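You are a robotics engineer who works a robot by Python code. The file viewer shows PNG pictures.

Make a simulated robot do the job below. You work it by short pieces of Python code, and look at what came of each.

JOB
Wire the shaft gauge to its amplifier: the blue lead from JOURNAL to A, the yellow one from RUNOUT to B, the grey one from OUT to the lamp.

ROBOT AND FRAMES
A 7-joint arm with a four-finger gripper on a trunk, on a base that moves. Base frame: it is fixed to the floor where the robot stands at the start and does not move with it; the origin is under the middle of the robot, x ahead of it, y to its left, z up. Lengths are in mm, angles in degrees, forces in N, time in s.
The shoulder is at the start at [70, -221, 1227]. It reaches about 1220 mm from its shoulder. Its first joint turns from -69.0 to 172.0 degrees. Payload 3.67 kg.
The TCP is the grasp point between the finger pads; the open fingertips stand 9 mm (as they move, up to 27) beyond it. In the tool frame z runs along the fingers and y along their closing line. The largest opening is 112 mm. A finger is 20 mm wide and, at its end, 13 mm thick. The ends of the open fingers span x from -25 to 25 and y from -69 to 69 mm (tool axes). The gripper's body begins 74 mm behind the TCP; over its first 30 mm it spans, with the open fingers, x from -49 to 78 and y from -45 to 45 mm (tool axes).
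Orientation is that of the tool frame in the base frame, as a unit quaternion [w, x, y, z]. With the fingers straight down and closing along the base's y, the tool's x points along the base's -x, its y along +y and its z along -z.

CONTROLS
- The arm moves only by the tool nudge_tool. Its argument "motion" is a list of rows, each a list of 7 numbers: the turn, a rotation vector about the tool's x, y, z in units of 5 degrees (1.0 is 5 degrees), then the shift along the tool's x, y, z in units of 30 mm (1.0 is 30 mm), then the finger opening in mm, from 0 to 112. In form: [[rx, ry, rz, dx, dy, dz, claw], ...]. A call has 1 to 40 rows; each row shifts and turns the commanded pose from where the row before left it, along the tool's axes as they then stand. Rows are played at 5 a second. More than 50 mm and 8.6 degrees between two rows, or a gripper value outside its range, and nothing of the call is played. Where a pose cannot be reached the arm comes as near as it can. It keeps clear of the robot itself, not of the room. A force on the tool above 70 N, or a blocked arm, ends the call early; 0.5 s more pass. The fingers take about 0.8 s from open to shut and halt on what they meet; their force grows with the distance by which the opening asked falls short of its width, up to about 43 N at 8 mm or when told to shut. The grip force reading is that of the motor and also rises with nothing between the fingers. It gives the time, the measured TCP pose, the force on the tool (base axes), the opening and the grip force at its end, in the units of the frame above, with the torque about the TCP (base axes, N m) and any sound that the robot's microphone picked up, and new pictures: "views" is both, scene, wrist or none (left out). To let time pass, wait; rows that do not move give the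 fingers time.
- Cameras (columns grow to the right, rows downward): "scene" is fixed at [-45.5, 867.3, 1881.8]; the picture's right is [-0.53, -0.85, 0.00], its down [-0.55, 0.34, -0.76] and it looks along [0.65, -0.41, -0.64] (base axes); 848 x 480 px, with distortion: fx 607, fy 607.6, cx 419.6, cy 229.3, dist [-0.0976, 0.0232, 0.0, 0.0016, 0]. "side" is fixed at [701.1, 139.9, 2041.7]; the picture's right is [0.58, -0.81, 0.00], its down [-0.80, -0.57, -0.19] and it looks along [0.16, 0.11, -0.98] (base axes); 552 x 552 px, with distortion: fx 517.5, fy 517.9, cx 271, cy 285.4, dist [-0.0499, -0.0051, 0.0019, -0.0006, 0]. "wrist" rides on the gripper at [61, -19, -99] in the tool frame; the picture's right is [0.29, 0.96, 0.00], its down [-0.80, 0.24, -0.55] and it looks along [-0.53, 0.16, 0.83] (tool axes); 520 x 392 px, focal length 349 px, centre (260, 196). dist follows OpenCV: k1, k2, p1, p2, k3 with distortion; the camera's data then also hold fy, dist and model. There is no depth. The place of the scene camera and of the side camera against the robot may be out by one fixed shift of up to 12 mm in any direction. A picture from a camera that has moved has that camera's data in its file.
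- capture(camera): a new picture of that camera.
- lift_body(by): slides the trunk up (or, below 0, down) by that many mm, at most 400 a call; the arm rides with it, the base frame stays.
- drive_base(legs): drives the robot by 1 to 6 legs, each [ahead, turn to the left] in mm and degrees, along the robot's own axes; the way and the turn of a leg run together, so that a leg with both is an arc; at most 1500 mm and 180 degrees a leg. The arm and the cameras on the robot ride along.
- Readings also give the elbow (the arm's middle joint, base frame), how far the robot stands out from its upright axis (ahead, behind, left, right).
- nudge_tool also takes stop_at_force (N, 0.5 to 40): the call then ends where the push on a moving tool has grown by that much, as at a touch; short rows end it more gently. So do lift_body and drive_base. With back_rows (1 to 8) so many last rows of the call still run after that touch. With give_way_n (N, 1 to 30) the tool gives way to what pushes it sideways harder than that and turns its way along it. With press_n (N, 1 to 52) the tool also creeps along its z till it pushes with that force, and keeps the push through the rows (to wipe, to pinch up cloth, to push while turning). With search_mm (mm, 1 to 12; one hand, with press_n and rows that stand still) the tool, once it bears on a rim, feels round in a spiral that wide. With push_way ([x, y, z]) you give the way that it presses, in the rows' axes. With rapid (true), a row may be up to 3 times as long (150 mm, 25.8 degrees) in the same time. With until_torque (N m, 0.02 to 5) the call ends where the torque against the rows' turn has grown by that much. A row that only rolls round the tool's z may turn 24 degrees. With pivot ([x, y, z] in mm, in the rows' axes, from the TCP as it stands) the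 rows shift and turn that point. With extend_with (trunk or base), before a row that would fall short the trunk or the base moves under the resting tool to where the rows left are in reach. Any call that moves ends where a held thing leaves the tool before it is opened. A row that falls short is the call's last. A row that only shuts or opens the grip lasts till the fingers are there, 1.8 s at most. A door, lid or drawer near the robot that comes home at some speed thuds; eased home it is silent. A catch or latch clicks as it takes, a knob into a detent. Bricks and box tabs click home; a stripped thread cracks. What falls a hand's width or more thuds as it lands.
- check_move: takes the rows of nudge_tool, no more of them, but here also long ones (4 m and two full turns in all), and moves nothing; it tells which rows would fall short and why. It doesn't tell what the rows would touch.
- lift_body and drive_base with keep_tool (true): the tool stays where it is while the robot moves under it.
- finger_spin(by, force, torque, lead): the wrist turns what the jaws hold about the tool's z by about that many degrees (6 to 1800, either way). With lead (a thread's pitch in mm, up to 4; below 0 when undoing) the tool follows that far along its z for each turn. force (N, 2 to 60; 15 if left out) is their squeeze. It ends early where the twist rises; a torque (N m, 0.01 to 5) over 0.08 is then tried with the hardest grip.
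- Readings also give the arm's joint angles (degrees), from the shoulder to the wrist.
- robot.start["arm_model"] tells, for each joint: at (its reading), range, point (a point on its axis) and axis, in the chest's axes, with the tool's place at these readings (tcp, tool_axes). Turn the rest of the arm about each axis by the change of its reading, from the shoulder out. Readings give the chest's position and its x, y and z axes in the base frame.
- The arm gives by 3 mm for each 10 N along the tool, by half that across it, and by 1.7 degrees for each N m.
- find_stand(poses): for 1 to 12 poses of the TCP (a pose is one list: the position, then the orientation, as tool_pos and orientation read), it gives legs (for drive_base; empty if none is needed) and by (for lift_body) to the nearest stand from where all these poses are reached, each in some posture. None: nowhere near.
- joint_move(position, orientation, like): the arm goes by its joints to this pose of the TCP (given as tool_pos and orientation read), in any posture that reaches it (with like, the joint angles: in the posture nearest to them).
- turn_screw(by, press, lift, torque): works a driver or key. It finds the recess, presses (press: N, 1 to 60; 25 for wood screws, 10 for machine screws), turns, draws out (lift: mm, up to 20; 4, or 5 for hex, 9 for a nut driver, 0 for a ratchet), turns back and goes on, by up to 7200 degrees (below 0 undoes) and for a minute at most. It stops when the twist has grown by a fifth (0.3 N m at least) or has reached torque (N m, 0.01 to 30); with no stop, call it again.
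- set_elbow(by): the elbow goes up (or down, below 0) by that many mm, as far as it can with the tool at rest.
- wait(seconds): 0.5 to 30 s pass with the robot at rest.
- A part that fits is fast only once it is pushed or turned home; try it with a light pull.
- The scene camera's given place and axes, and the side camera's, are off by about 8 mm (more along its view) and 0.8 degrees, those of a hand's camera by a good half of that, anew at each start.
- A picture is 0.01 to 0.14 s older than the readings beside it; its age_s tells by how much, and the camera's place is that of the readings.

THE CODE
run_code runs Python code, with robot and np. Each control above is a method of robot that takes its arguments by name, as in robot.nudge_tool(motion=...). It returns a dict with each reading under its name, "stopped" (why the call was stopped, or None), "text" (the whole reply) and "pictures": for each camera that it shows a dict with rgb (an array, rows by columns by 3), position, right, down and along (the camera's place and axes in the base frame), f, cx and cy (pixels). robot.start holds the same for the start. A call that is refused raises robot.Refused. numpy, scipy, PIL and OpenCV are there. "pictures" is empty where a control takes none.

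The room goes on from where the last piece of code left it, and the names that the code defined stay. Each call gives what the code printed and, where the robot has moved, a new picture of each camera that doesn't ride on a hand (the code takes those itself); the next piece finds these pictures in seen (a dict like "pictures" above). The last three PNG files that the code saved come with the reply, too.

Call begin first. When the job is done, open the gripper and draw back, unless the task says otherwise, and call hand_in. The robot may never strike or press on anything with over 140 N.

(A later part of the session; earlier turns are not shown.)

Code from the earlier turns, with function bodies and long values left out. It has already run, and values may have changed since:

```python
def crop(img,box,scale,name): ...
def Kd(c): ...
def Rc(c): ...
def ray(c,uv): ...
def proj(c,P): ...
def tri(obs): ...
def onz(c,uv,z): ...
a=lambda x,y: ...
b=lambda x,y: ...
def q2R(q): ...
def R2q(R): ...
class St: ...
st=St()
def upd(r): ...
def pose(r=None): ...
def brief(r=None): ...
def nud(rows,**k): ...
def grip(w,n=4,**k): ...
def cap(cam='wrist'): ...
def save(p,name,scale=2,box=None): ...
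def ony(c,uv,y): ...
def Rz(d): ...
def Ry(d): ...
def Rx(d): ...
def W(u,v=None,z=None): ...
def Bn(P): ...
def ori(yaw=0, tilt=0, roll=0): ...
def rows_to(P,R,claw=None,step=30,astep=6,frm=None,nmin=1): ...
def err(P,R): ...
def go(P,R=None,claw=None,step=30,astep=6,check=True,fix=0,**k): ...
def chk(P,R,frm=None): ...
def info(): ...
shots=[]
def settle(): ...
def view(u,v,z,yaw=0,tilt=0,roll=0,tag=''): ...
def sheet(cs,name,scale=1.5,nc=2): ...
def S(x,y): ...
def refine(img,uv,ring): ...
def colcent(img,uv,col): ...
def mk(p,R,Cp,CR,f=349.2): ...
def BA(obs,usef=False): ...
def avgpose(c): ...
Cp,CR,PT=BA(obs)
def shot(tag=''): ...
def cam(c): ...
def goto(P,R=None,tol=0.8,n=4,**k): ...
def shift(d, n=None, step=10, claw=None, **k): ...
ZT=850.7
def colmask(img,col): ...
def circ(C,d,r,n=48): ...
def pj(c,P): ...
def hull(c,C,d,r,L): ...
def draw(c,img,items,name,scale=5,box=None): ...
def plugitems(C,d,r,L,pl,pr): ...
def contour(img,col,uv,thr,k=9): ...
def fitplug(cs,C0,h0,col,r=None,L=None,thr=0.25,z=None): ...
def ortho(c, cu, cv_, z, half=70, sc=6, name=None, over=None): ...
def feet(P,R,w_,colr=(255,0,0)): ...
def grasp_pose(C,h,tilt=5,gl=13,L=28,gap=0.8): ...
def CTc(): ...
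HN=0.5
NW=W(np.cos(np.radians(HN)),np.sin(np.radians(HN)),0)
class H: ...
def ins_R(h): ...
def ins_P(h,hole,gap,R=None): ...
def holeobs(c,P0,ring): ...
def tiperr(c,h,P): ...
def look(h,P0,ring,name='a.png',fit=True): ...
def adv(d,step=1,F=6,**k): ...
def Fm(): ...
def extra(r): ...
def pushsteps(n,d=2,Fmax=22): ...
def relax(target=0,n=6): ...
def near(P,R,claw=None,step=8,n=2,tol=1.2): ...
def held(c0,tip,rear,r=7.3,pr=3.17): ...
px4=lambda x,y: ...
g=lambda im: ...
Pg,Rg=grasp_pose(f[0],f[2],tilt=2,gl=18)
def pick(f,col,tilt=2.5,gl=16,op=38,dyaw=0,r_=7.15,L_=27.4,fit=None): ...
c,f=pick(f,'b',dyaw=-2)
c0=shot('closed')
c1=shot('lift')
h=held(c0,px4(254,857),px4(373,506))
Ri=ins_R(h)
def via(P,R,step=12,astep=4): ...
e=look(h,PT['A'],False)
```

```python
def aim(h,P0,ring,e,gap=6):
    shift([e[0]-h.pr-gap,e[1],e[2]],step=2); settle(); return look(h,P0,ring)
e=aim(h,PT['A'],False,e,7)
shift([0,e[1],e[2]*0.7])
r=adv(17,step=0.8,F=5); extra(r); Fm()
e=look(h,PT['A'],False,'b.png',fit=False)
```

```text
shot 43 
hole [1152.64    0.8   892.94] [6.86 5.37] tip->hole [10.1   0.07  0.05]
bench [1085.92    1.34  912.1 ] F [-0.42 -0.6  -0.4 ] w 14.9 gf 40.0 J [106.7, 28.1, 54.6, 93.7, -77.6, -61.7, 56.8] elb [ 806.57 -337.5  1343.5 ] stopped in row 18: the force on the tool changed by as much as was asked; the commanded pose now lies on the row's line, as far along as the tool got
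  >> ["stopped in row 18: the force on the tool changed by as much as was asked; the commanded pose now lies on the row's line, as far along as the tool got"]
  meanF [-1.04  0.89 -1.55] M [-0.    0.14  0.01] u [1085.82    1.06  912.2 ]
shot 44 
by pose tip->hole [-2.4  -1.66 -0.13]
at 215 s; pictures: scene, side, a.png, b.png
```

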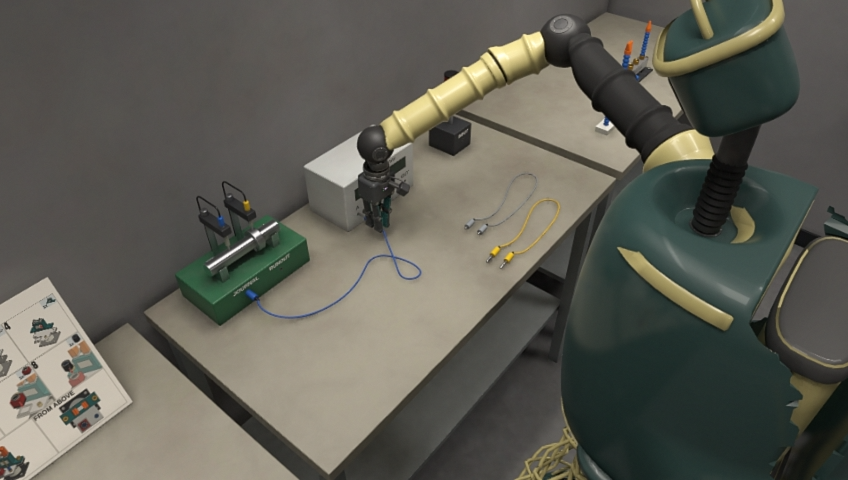

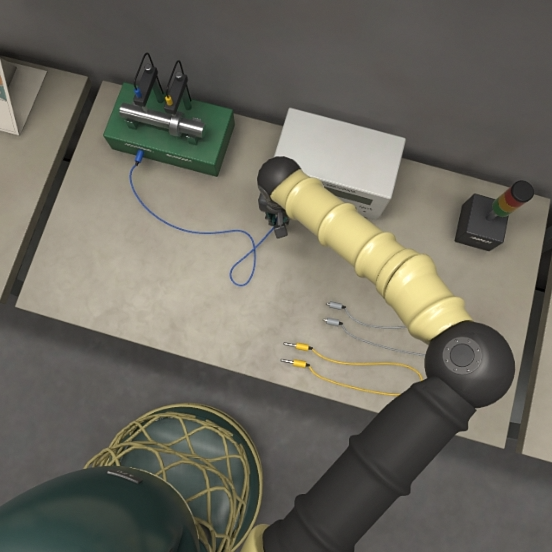

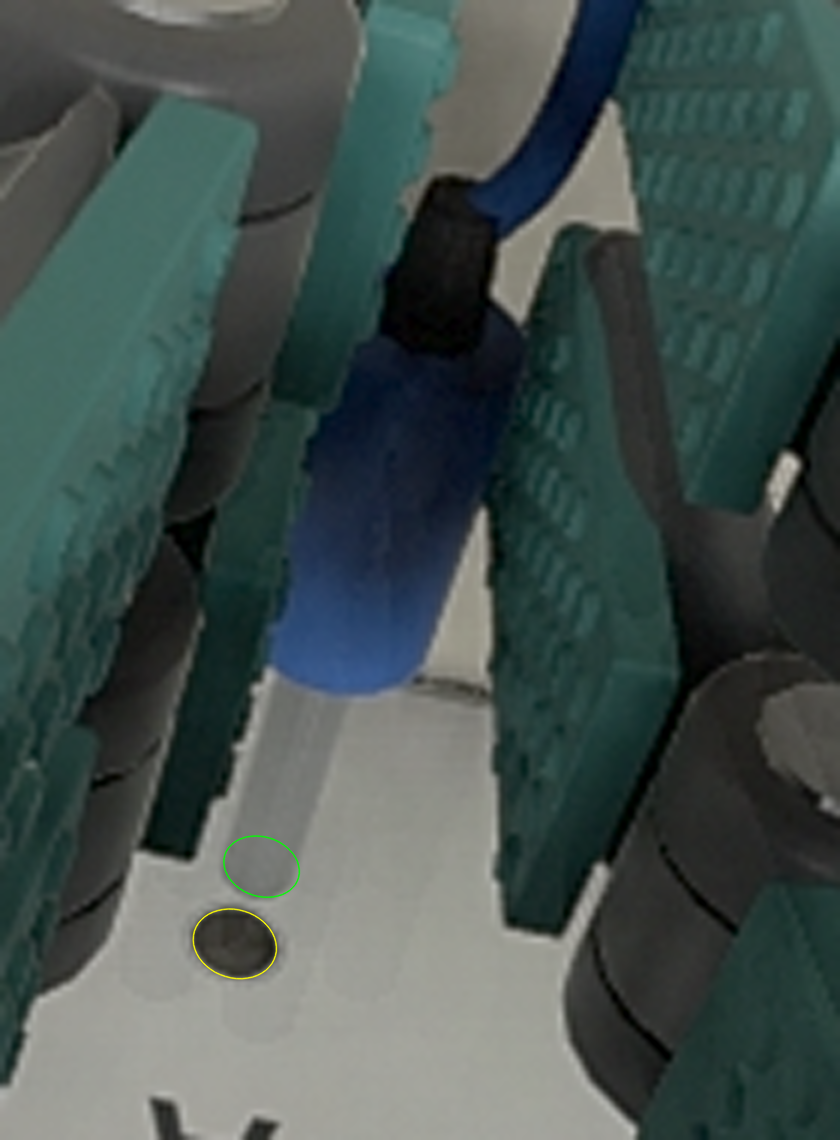

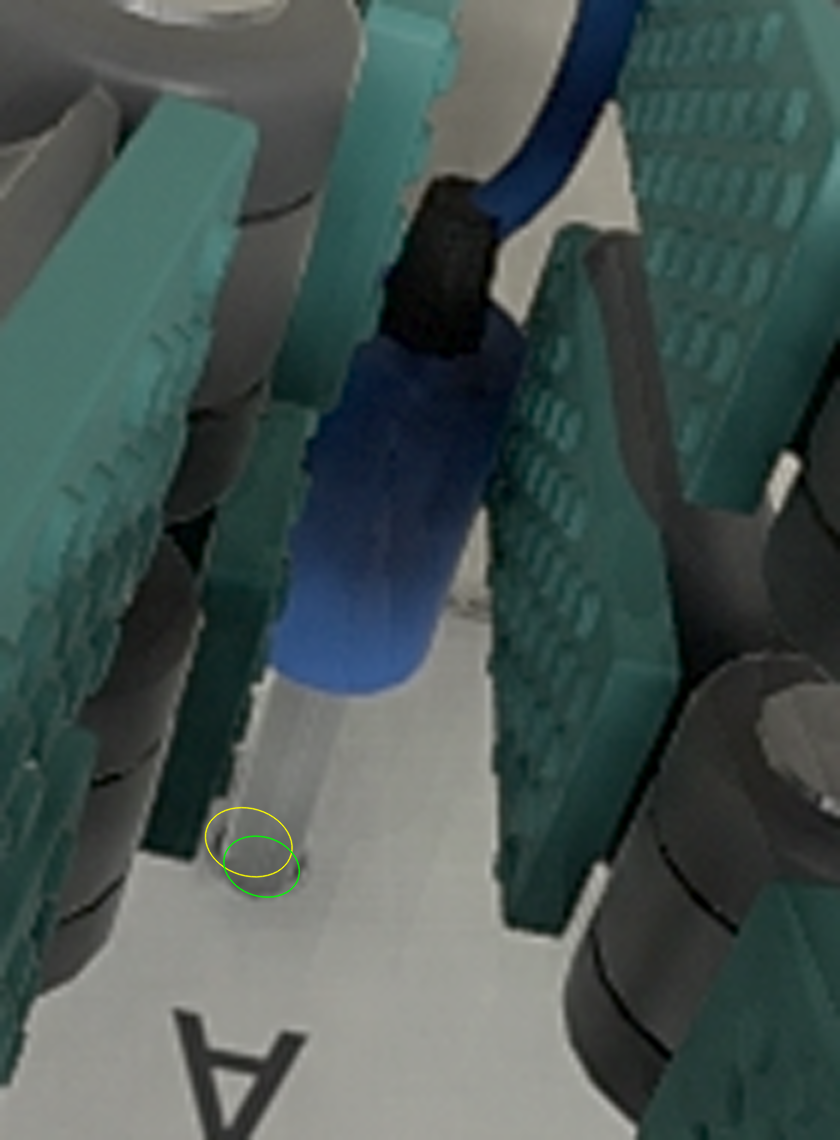

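```python
def feed(n,d=1.5,Fmax=14,umax=1e9,g=0.2,stop_snap=False):
    for i in range(n):
        f=Bn(st.r.get('mean force',st.r['ft_force']))
        lat=np.clip(f[1:]*g,-0.5,0.5)
        p,R=pose(); dt=R.T@(NW*d+W(0,lat[0],lat[1]))/2/30
        r=nud([[0,0,0,*dt,st.claw]]*2+[[0,0,0,0,0,0,st.claw]]*3); extra(r)
        f=Bn(r['mean force']); print(i,'u',Bn(r['tool_pos']),'F',f,'M',Bn(r['moment']),'w',r['grip_width'])
        if -f[0]>Fmax or r['stopped'] or Bn(r['tool_pos'])[0]>umax or (stop_snap and 'snap' in r['text']): break
shift([0,0,-0.4]); settle()
feed(6,1.2,8)
e=look(h,PT['A'],False,'b.png',fit=False)
```

```text
0 u [1085.76    0.87  910.6 ] F [-1.62 -0.05 -1.34] M [-0.01  0.13 -0.01] w 14.9
1 u [1086.75   -0.85  910.5 ] F [ 0.46  0.37 -1.07] M [-0.01  0.17  0.02] w 14.9
2 u [1088.4    -0.36  911.5 ] F [-1.57 -0.24 -2.31] M [-0.01  0.18 -0.03] w 14.9
3 u [1088.77    1.31  911.  ] F [ 0.15  0.56 -0.54] M [0.04 0.15 0.18] w 14.9
4 u [1090.33    0.03  910.  ] F [-0.61  0.26 -1.68] M [0.04 0.14 0.03] w 14.9
5 u [1092.49    0.44  910.6 ] F [ 0.52  0.77 -0.1 ] M [ 0.06 -0.    0.05] w 14.9
shot 45 
by pose tip->hole [-9.36  0.16  0.89]
at 223 s; pictures: scene, side, b.png
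```

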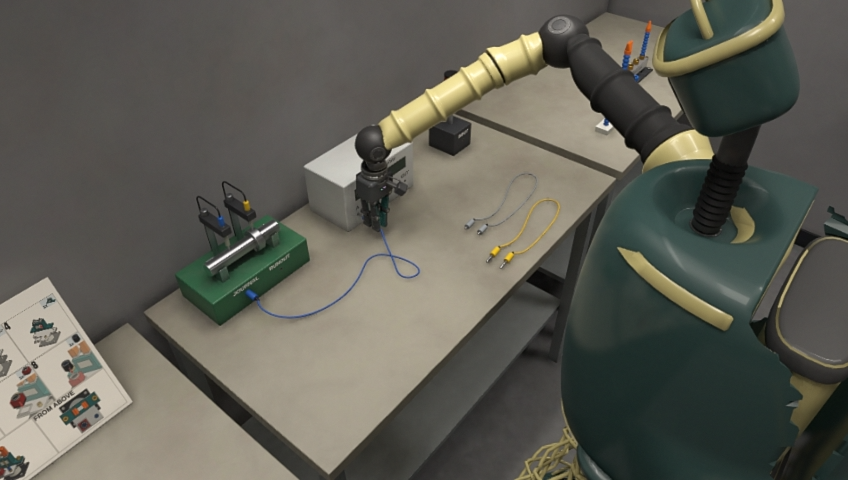

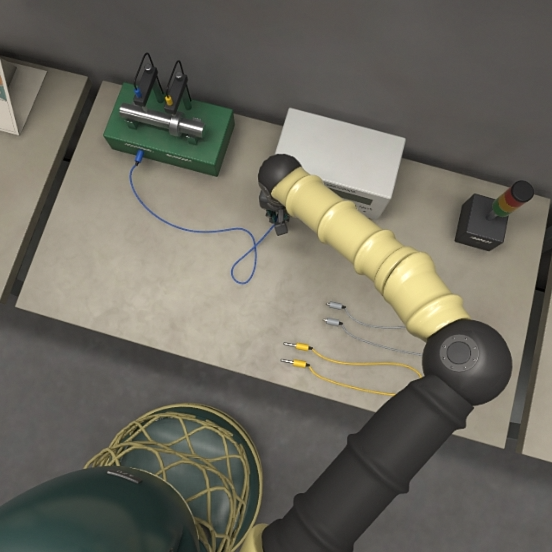

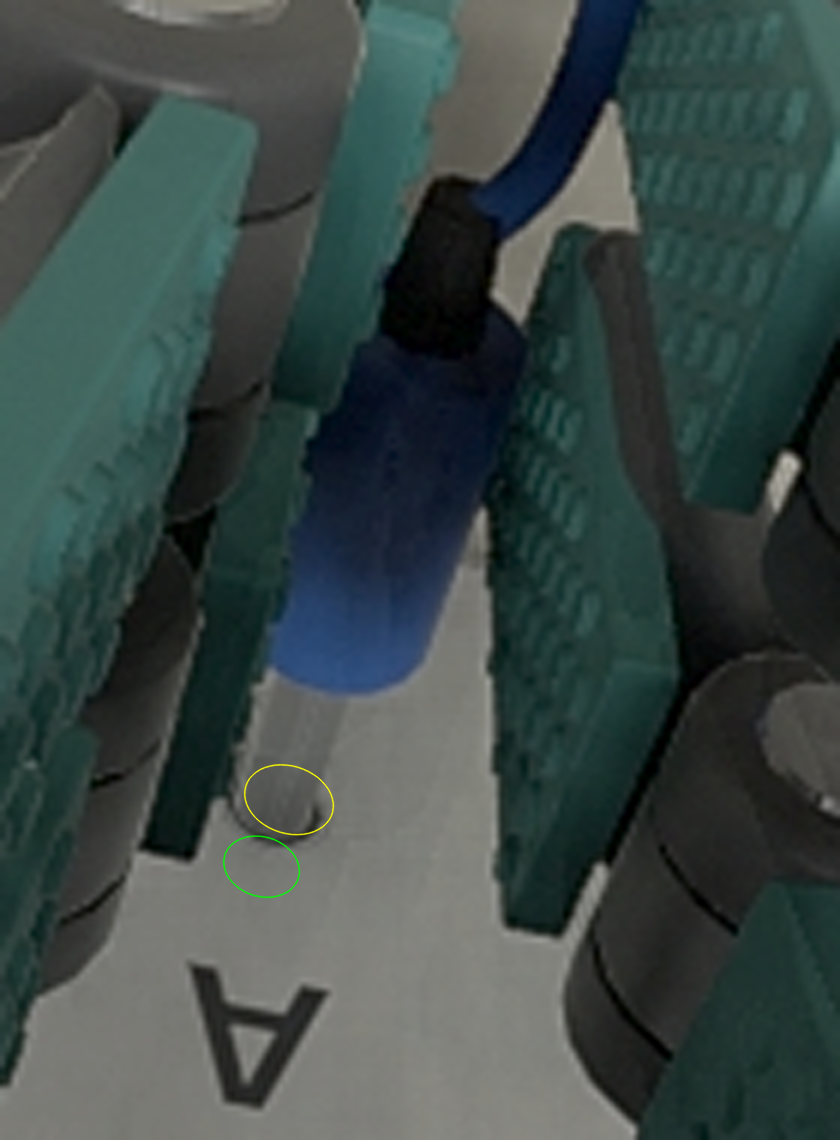

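```python
feed(6,2.2,12,umax=1104)
feed(10,1.3,13.5,stop_snap=True)
e=look(h,PT['A'],False,'b.png',fit=False)
```

```text
0 u [1093.37    0.56  911.5 ] F [-0.75  0.26 -1.44] M [0.02 0.06 0.05] w 14.9
1 u [1095.61   -0.    910.5 ] F [-3.26  0.59  0.47] M [-0.02  0.05  0.04] w 14.9
2 u [1097.92   -0.06  910.4 ] F [-3.27  0.1   0.07] M [0.04 0.02 0.02] w 14.9
3 u [1099.48    0.46  910.7 ] F [-2.56 -0.05  0.57] M [0.03 0.01 0.  ] w 14.9
4 u [1101.86    1.22  911.7 ] F [-5.1   0.14  0.75] M [-0.    0.05  0.  ] w 14.9
5 u [1102.33    0.74  911.3 ] F [-9.06  0.2   0.51] M [-0.    0.12 -0.01] w 14.9
0 u [1102.61    0.96  911.5 ] F [-9.66 -0.71 -0.79] M [-0.03  0.21 -0.05] w 14.9
1 u [1102.98    0.19  911.4 ] F [-11.65   0.37   1.02] M [ 0.03  0.2  -0.01] w 14.9
2 u [1105.04    0.33  911.  ] F [-9.65  2.2  -0.63] M [0.02 0.22 0.13] w 14.9
3 u [1105.82    2.28  911.8 ] F [-9.57  1.88  0.49] M [0.03 0.13 0.15] w 14.9
4 u [1108.43    0.32  911.5 ] F [-8.96  0.4   1.04] M [-0.01  0.09  0.03] w 14.9
5 u [1111.43    0.76  909.1 ] F [-9.31 -0.72 -1.95] M [ 0.21 -1.19  0.23] w 14.9
6 u [1110.61    0.52  909.6 ] F [-11.87  -0.27  -2.11] M [ 0.32 -0.23  0.14] w 14.9
7 u [1111.15    0.54  909.3 ] F [-15.13  -1.09  -3.32] M [ 0.   -1.77  0.05] w 14.9
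shot 46 
by pose tip->hole [-28.17  -0.49   0.8 ]
at 238 s; pictures: scene, side, b.png
```

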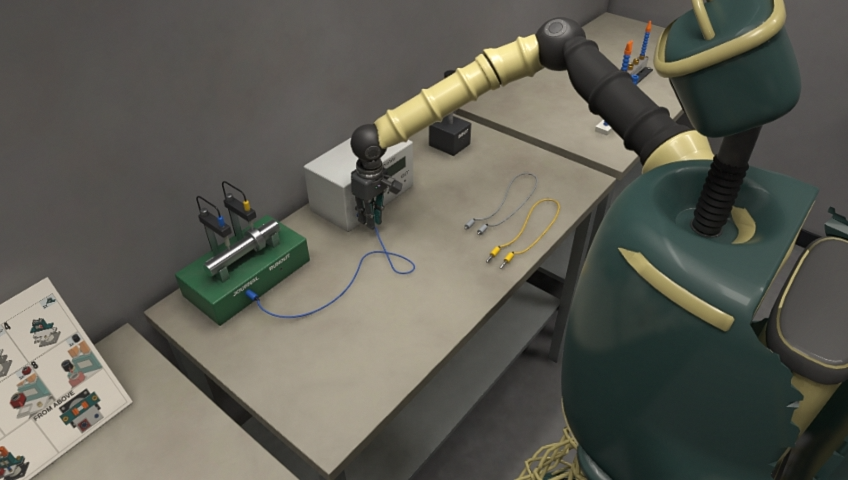

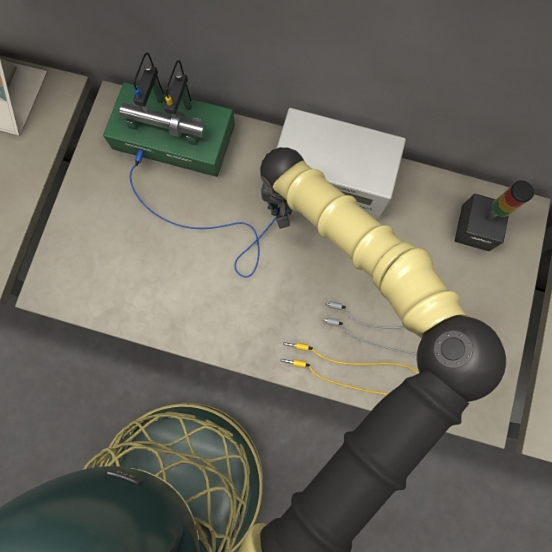

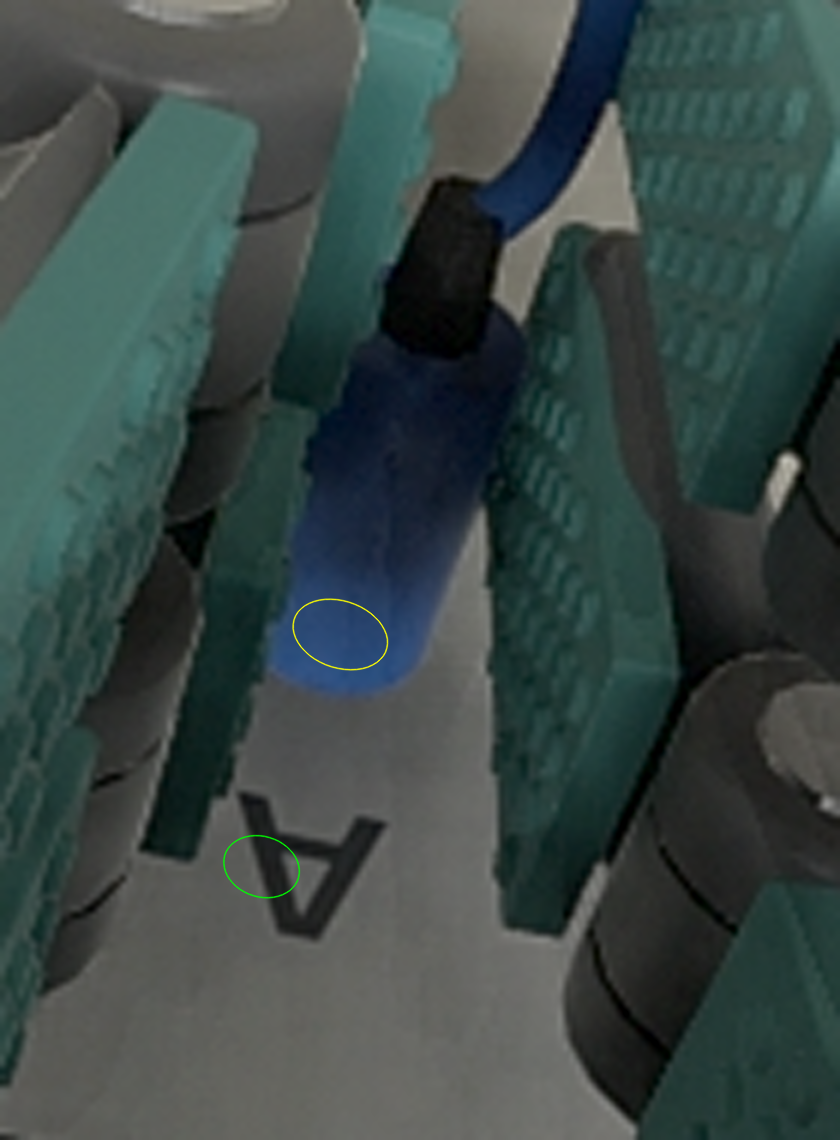

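```python
def regrip(h,tilt=13,rx=-11,rz=15,op=24):
    relax(0)
    settle(); c=shot('before regrip'); rear=c['p']+c['R']@h.rear
    r=nud([[0,0,0,0,0,0,w_] for w_ in (10,16,20,op,op)])
    R2=ori(HN,tilt); P2=rear-R2@np.array([rx,h.rear[1],rz])
    r=go(P2,R2,step=1.5,astep=1.5,check=False,stop_at_force=5); extra(r); settle(); info()
    return rear
rear=regrip(h)
c=shot('regrip'); save(g(c['rgb']),'a.png',5,(160,100,360,340))
```

```text
relax [-3.03 -0.13 -0.4 ] u [1110.74    0.58  909.7 ] F [-7.61 -1.79 -2.05]
 relax [-1.52 -0.21 -0.25] u [1111.59    0.28  911.1 ] F [-2.86 -0.97  0.19]
 relax [-0.57 -0.12  0.02] u [1111.3     0.07  911.2 ] F [0.09 2.17 0.05]
shot 47 before regrip
STOPPED stopped in row 2: the force on the tool changed by as much as was asked; the commanded pose now lies on the row's line, as far along as the tool got
  >> ["stopped in row 2: the force on the tool changed by as much as was asked; the commanded pose now lies on the row's line, as far along as the tool got"]
bench [1111.53    0.73  911.1 ] F [0.32 0.31 0.2 ] w 24.3 gf 0.0 J [106.2, 26.9, 54.4, 90.5, -77.4, -60.5, 55.2] elb [ 815.05 -328.9  1344.  ] None
shot 48 regrip
at 246 s; pictures: scene, side, a.png
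```

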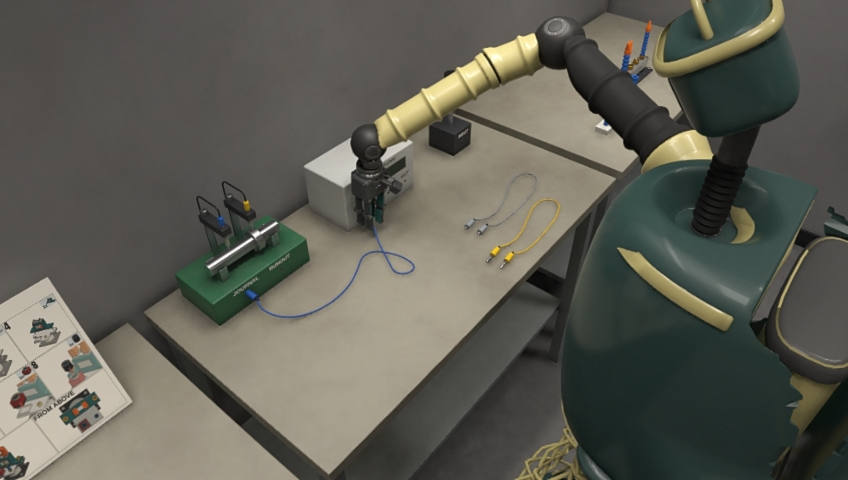

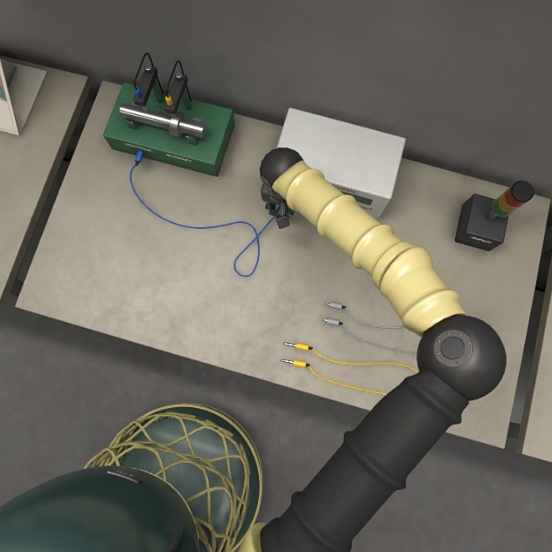

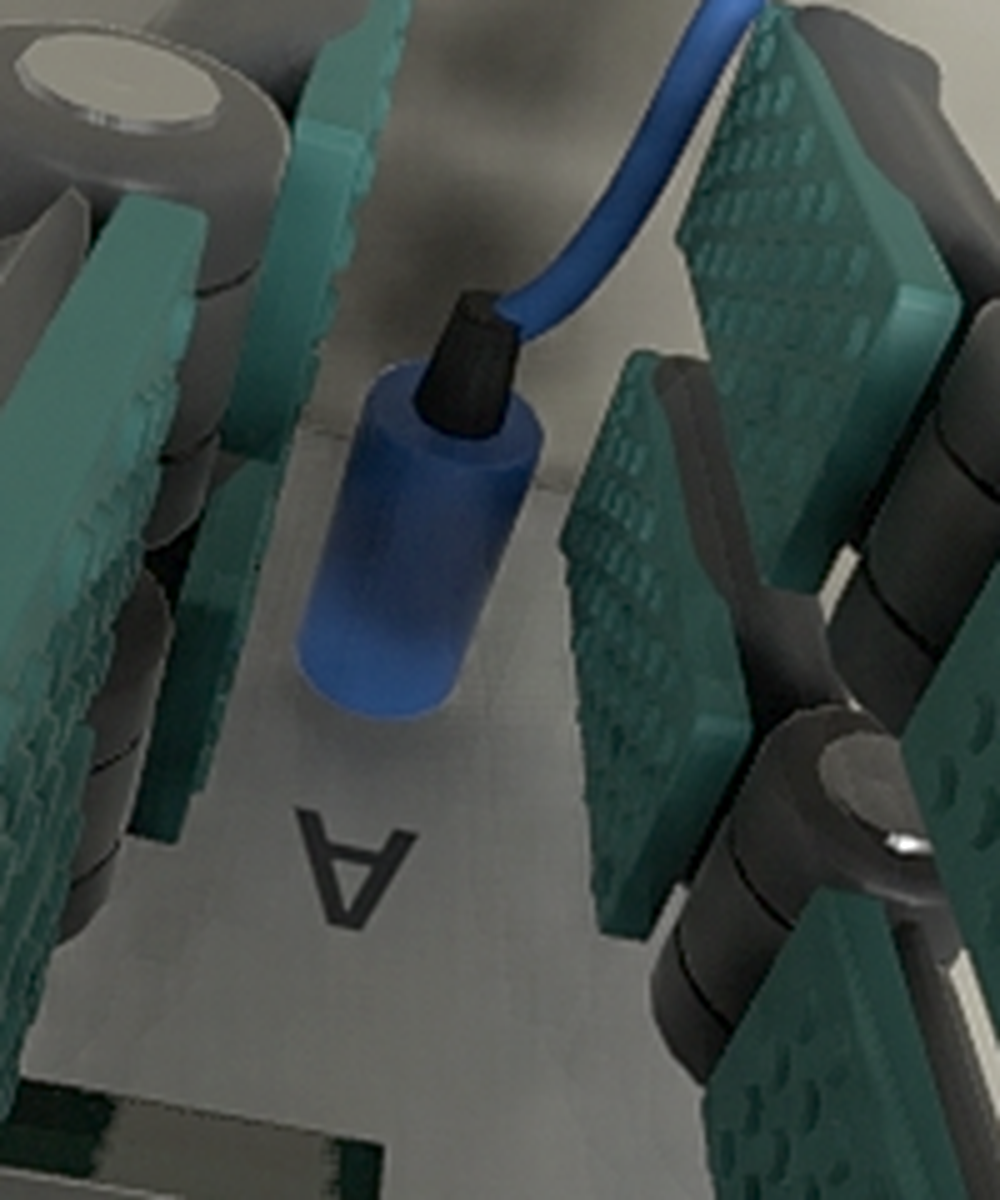

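```python
shift([-3,0,0],step=1)
R2=ori(HN,13); P2=rear-R2@np.array([-11,h.rear[1],15]); print(Bn(P2))
r=go(P2,R2,step=1.5,astep=1.5,check=False,stop_at_force=6); extra(r); settle(); info()
c=shot('regrip'); 
draw(cam(c),g(c['rgb']),plugitems(rear+NW*14,NW,7.2,28,30.3,3.17),'a.png',5,(160,100,360,340));
```

```text
[1110.91    0.8   903.42]
bench [1113.23    0.14  904.3 ] F [-0.27  1.36 -0.2 ] w 24.3 gf 0.0 J [108.5, 27.4, 50.8, 96.0, -88.2, -52.7, 64.8] elb [ 806.59 -335.29 1357.6 ] None
shot 49 regrip
at 249 s; pictures: scene, side, a.png
```

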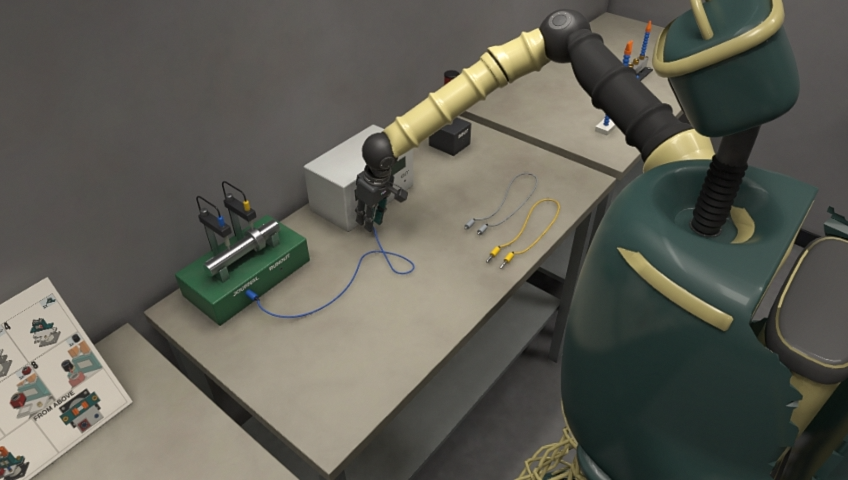

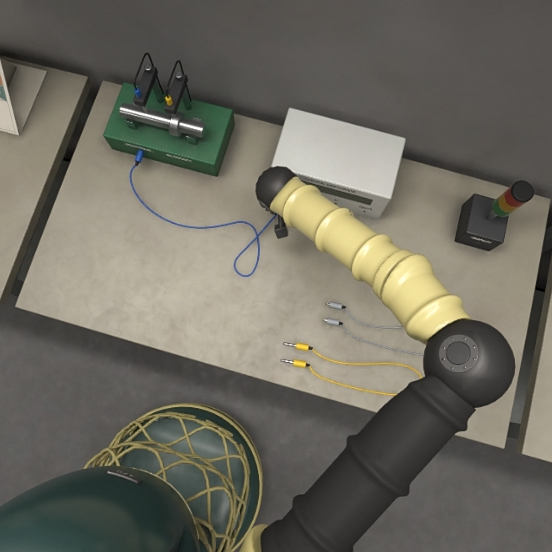

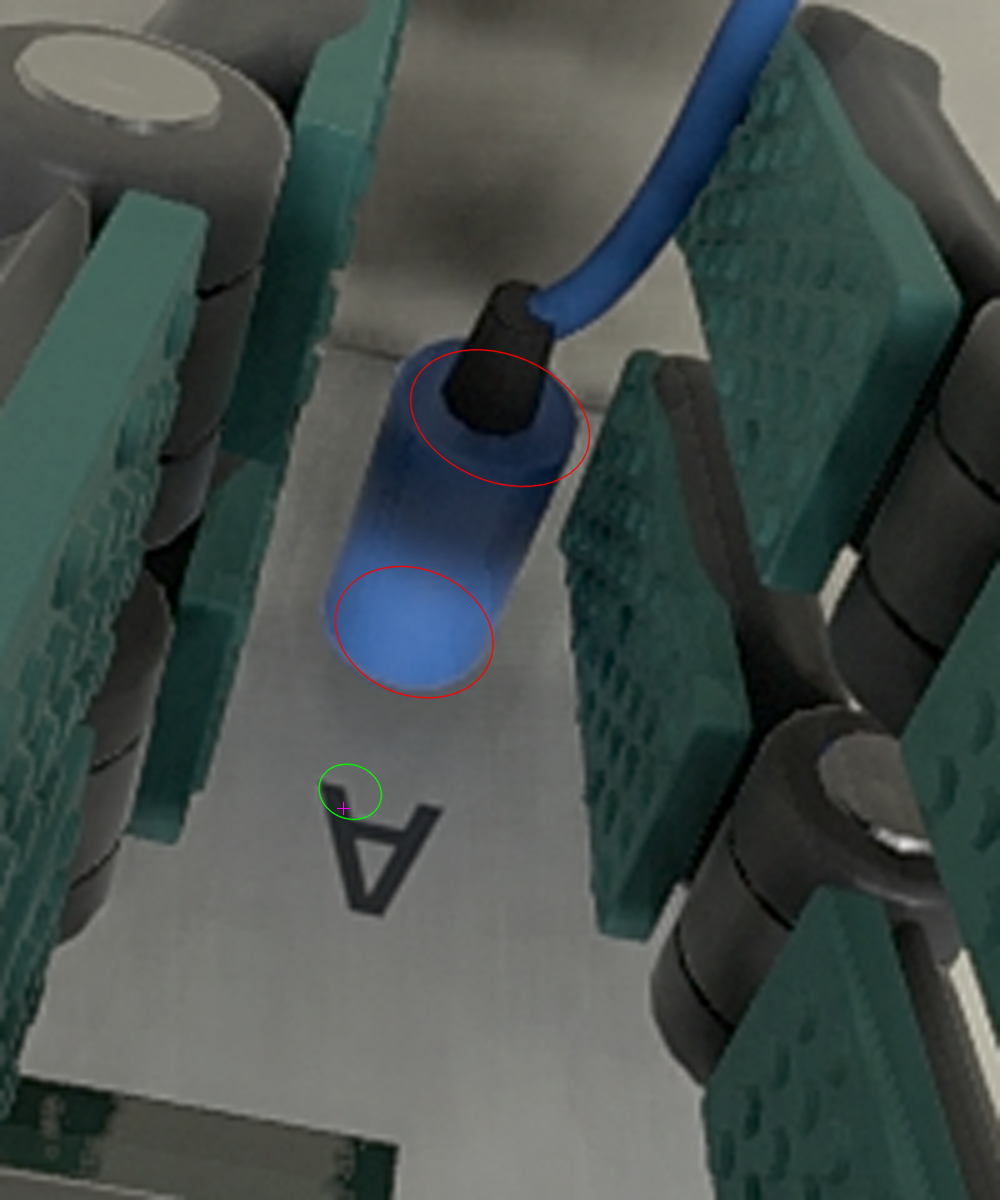

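```python
shift([0,0.4,0])
r=nud([[0,0,0,0,0,0,w_] for w_ in (20,16,12,8,4,0,0,0,0)]); extra(r); info()
feed(10,1.0,16)
c=shot('home'); save(g(c['rgb']),'a.png',5,(160,100,360,340))
```

```text
bench [1111.53    1.04  904.4 ] F [-0.33  1.49  0.7 ] w 14.6 gf 41.9 J [108.3, 27.6, 51.1, 96.1, -88.7, -53.0, 64.8] elb [ 809.02 -333.48 1354.  ] None
0 u [1111.47    1.17  904.4 ] F [-3.7   0.48  0.46] M [ 0.01 -0.    0.03] w 14.6
1 u [1111.53    1.04  904.7 ] F [-5.38  1.44  0.04] M [0.03 0.09 0.01] w 14.6
2 u [1111.57    1.14  904.6 ] F [-7.94  0.59  0.65] M [-0.01  0.04 -0.01] w 14.6
3 u [1112.95    0.24  905.7 ] F [-9.99  0.92  0.18] M [-0.02  0.16  0.  ] w 14.6
4 u [1112.72    0.21  904.9 ] F [-9.91  0.78  0.03] M [0.01 0.16 0.03] w 14.6
  >> ['heard: snap']
5 u [1114.94    0.18  905.1 ] F [-9.59  0.57 -0.02] M [ 0.01  0.15 -0.01] w 14.6
6 u [1115.76   -0.21  905.2 ] F [-9.98  0.4  -0.06] M [ 0.02  0.15 -0.05] w 14.6
7 u [1115.79   -0.11  905.2 ] F [-12.99  -0.75  -0.2 ] M [-0.01  0.17 -0.1 ] w 14.6
8 u [1115.82   -0.02  905.3 ] F [-17.31  -0.99   0.05] M [-0.02  0.16 -0.1 ] w 14.6
shot 50 home
at 262 s; pictures: scene, side, a.png
```

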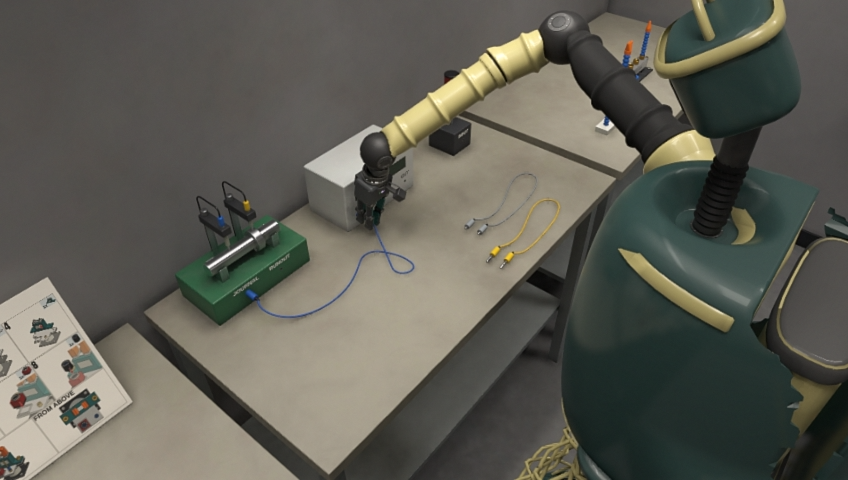

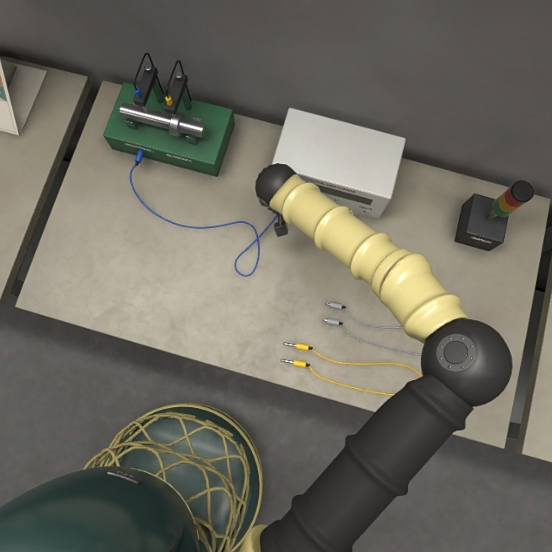

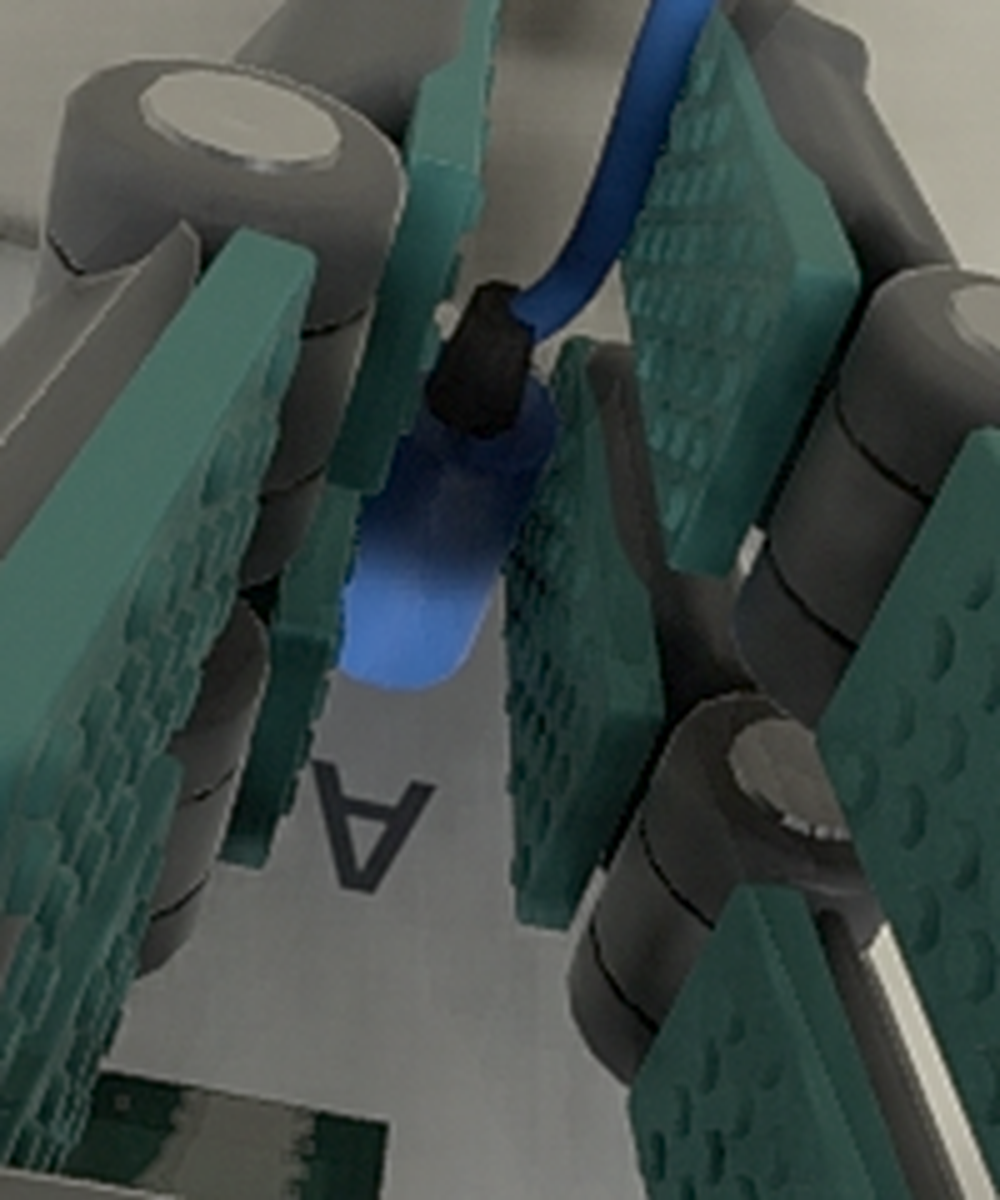

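```python
def release(op=32):
    relax(2.5); relax(0)
    r=nud([[0,0,0,0,0,0,w_] for w_ in (10,16,22,28,op,op)]); extra(r)
    c=shot('released')
    r=shift([-9,0,34],step=5,stop_at_force=6); extra(r)
    shift([-45,0,25],step=15); info(); return c
c=release(); save(g(c['rgb']),'b.png',4,(160,100,360,340))
go(W(850,-120,980),ori(70,3),step=25,check=False)
go(W(790,-160,915),ori(90,3),claw=90,step=20,check=False); settle(); info()
c=shot('yellow')
Y1=onz(cam(shots[12]),S(1188,829),ZT+7.2); Y2=onz(cam(shots[12]),S(1209,734),ZT+7.2); print(Bn(Y1),Bn(Y2))
fy1=fitplug([c],Y1,90,'y',thr=0.5); fy2=fitplug([c],Y2,90,'y',thr=0.5)
ov=[]
for f_,colr in ((fy1,(255,0,0)),(fy2,(0,160,0))):
    ov+=feet(*grasp_pose(f_[0],f_[2],tilt=2.5,gl=17),36,colr)
ortho(c,795,-155,ZT+2.5,name='a.png',over=ov);
```

```text
relax [-3.96 -0.12  0.01] u [1115.82   -0.02  905.1 ] F [-7.9   0.16 -1.07]
 relax [-2.08  0.02 -0.13] u [1115.76    0.11  905.  ] F [ 0.47 -0.35  0.21]
 relax [-0.41 -0.04  0.03] u [1115.76    0.11  905.1 ] F [ 1.04 -1.87 -1.78]
 relax [-0.29 -0.22 -0.21] u [1115.73    0.33  904.9 ] F [ 2.19 -3.29 -0.59]
 relax [ 0.44 -0.39 -0.07] u [1115.7     0.24  904.9 ] F [ 0.93 -2.33 -0.02]
shot 51 released
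bench [1060.51    0.4   964.5 ] F [0.2  0.57 0.2 ] w 31.5 gf 0.0 J [114.5, 30.7, 51.8, 105.1, -88.4, -56.4, 69.4] elb [ 777.79 -359.18 1400.4 ] None
bench [ 789.63 -159.04  915.2 ] F [-0.79  0.17  0.1 ] w 90.5 gf 0.2 J [120.4, 61.0, 41.1, 135.4, -94.2, -62.3, -22.1] elb [ 595.02 -558.76 1345.6 ] None
shot 52 yellow
[ 813.72 -132.67  857.9 ] [ 773.87 -137.18  857.9 ]
plug [ 811.81 -132.77  858.  ] head 96.07 r 7.3 L 27.3 rms 0.26
plug [ 772.82 -136.96  857.96] head 96.26 r 7.26 L 27.35 rms 0.23
at 279 s; pictures: scene, side, b.png, a.png
```

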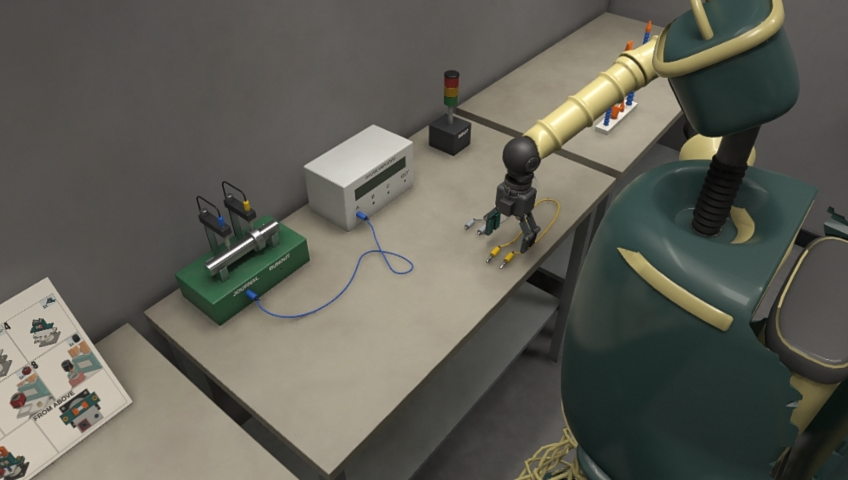

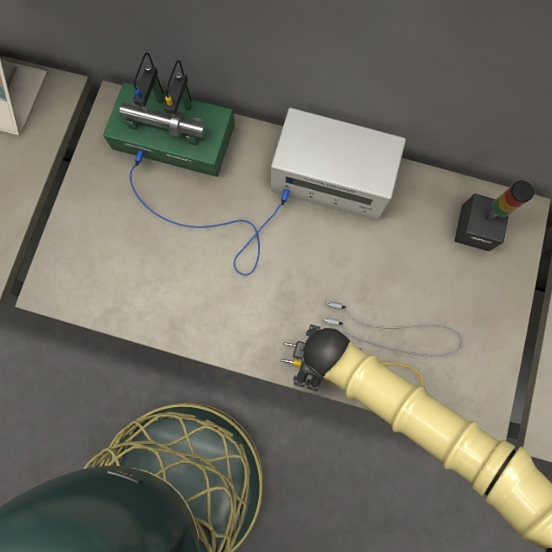

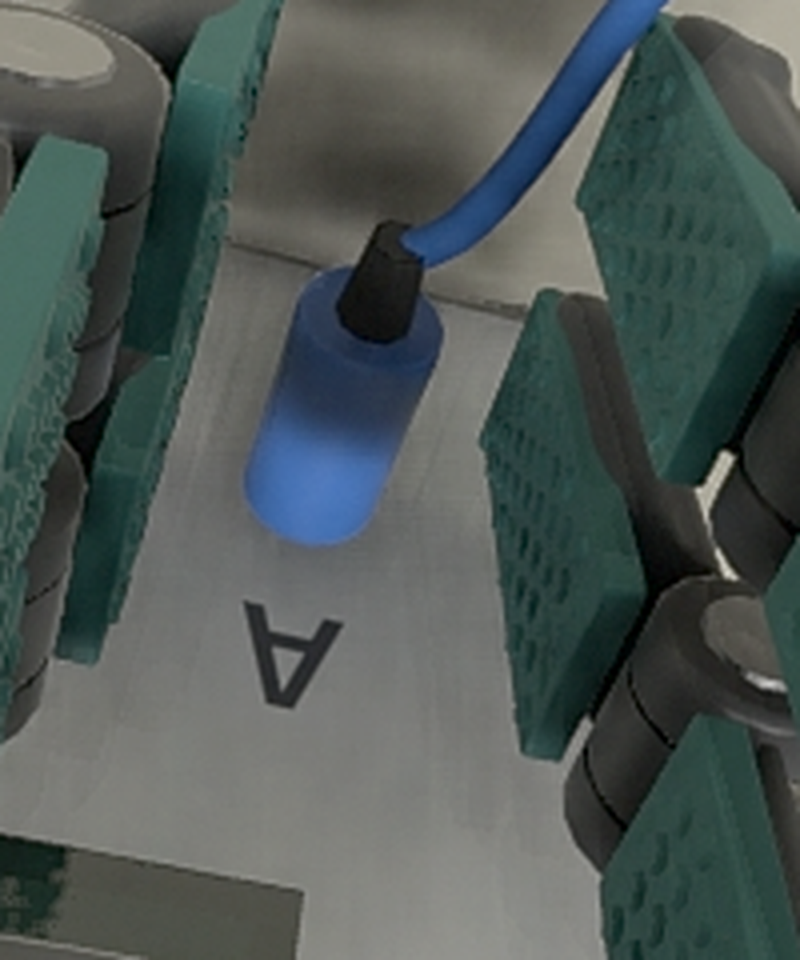

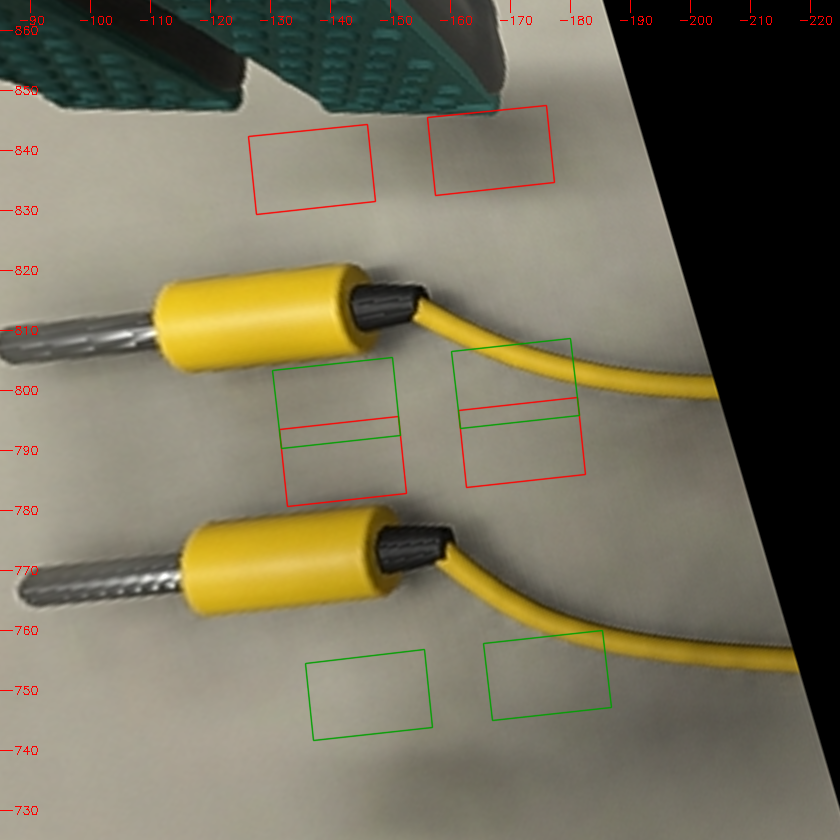

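```python
fity=lambda c,f: fitplug([c],f[0],f[2],'y',r=7.28,L=27.35,thr=0.5)
c,f=pick(fy1,'y',tilt=2,gl=18,op=35,dyaw=-2,fit=fity)
r=nud([[0,0,0,0,0,0,w_] for w_ in (32,26,20,14,8,2,0,0,0)]); info()
c0=shot('closed')
shift([0,0,12],step=2); info(); c1=shot('lift')
save(np.hstack([c0['rgb'][60:320,160:360],c1['rgb'][60:320,160:360]]),'a.png',4)
```

```text
near [0.68 0.39 0.96] [-0.19 -0.21 -0.09]
shot 53 pre
plug [ 812.06 -134.23  857.98] head 96.16 r 7.28 L 27.35 rms 0.27
corr [-1.43 -2.59 -2.77]
bench [ 813.06 -157.09  877.9 ] F [ 0.47 -0.16  1.4 ] w 34.4 gf 0.1 J [116.1, 57.0, 40.6, 131.4, -96.8, -59.1, -25.5] elb [ 632.12 -536.58 1340.2 ] stopped in row 9: the force on the tool changed by as much as was asked; the commanded pose now lies on the row's line, as far along as the tool got
shot 54 down
plug [ 812.27 -134.07  857.98] head 96.19 r 7.28 L 27.35 rms 0.24
centre in tool [-22.17  -0.42  20.2 ]
bench [ 811.72 -157.59  877.5 ] F [0.61 0.85 0.1 ] w 14.9 gf 42.6 J [116.2, 57.0, 40.5, 131.3, -96.5, -59.1, -25.7] elb [ 632.12 -536.58 1340.2 ] None
shot 55 closed
bench [ 811.99 -156.51  890.9 ] F [-0.39 -0.5   0.1 ] w 14.9 gf 42.9 J [117.6, 57.2, 40.7, 131.8, -95.2, -59.9, -26.0] elb [ 626.71 -539.68 1348.5 ] None
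shot 56 lift
at 291 s; pictures: scene, side, a.png
```

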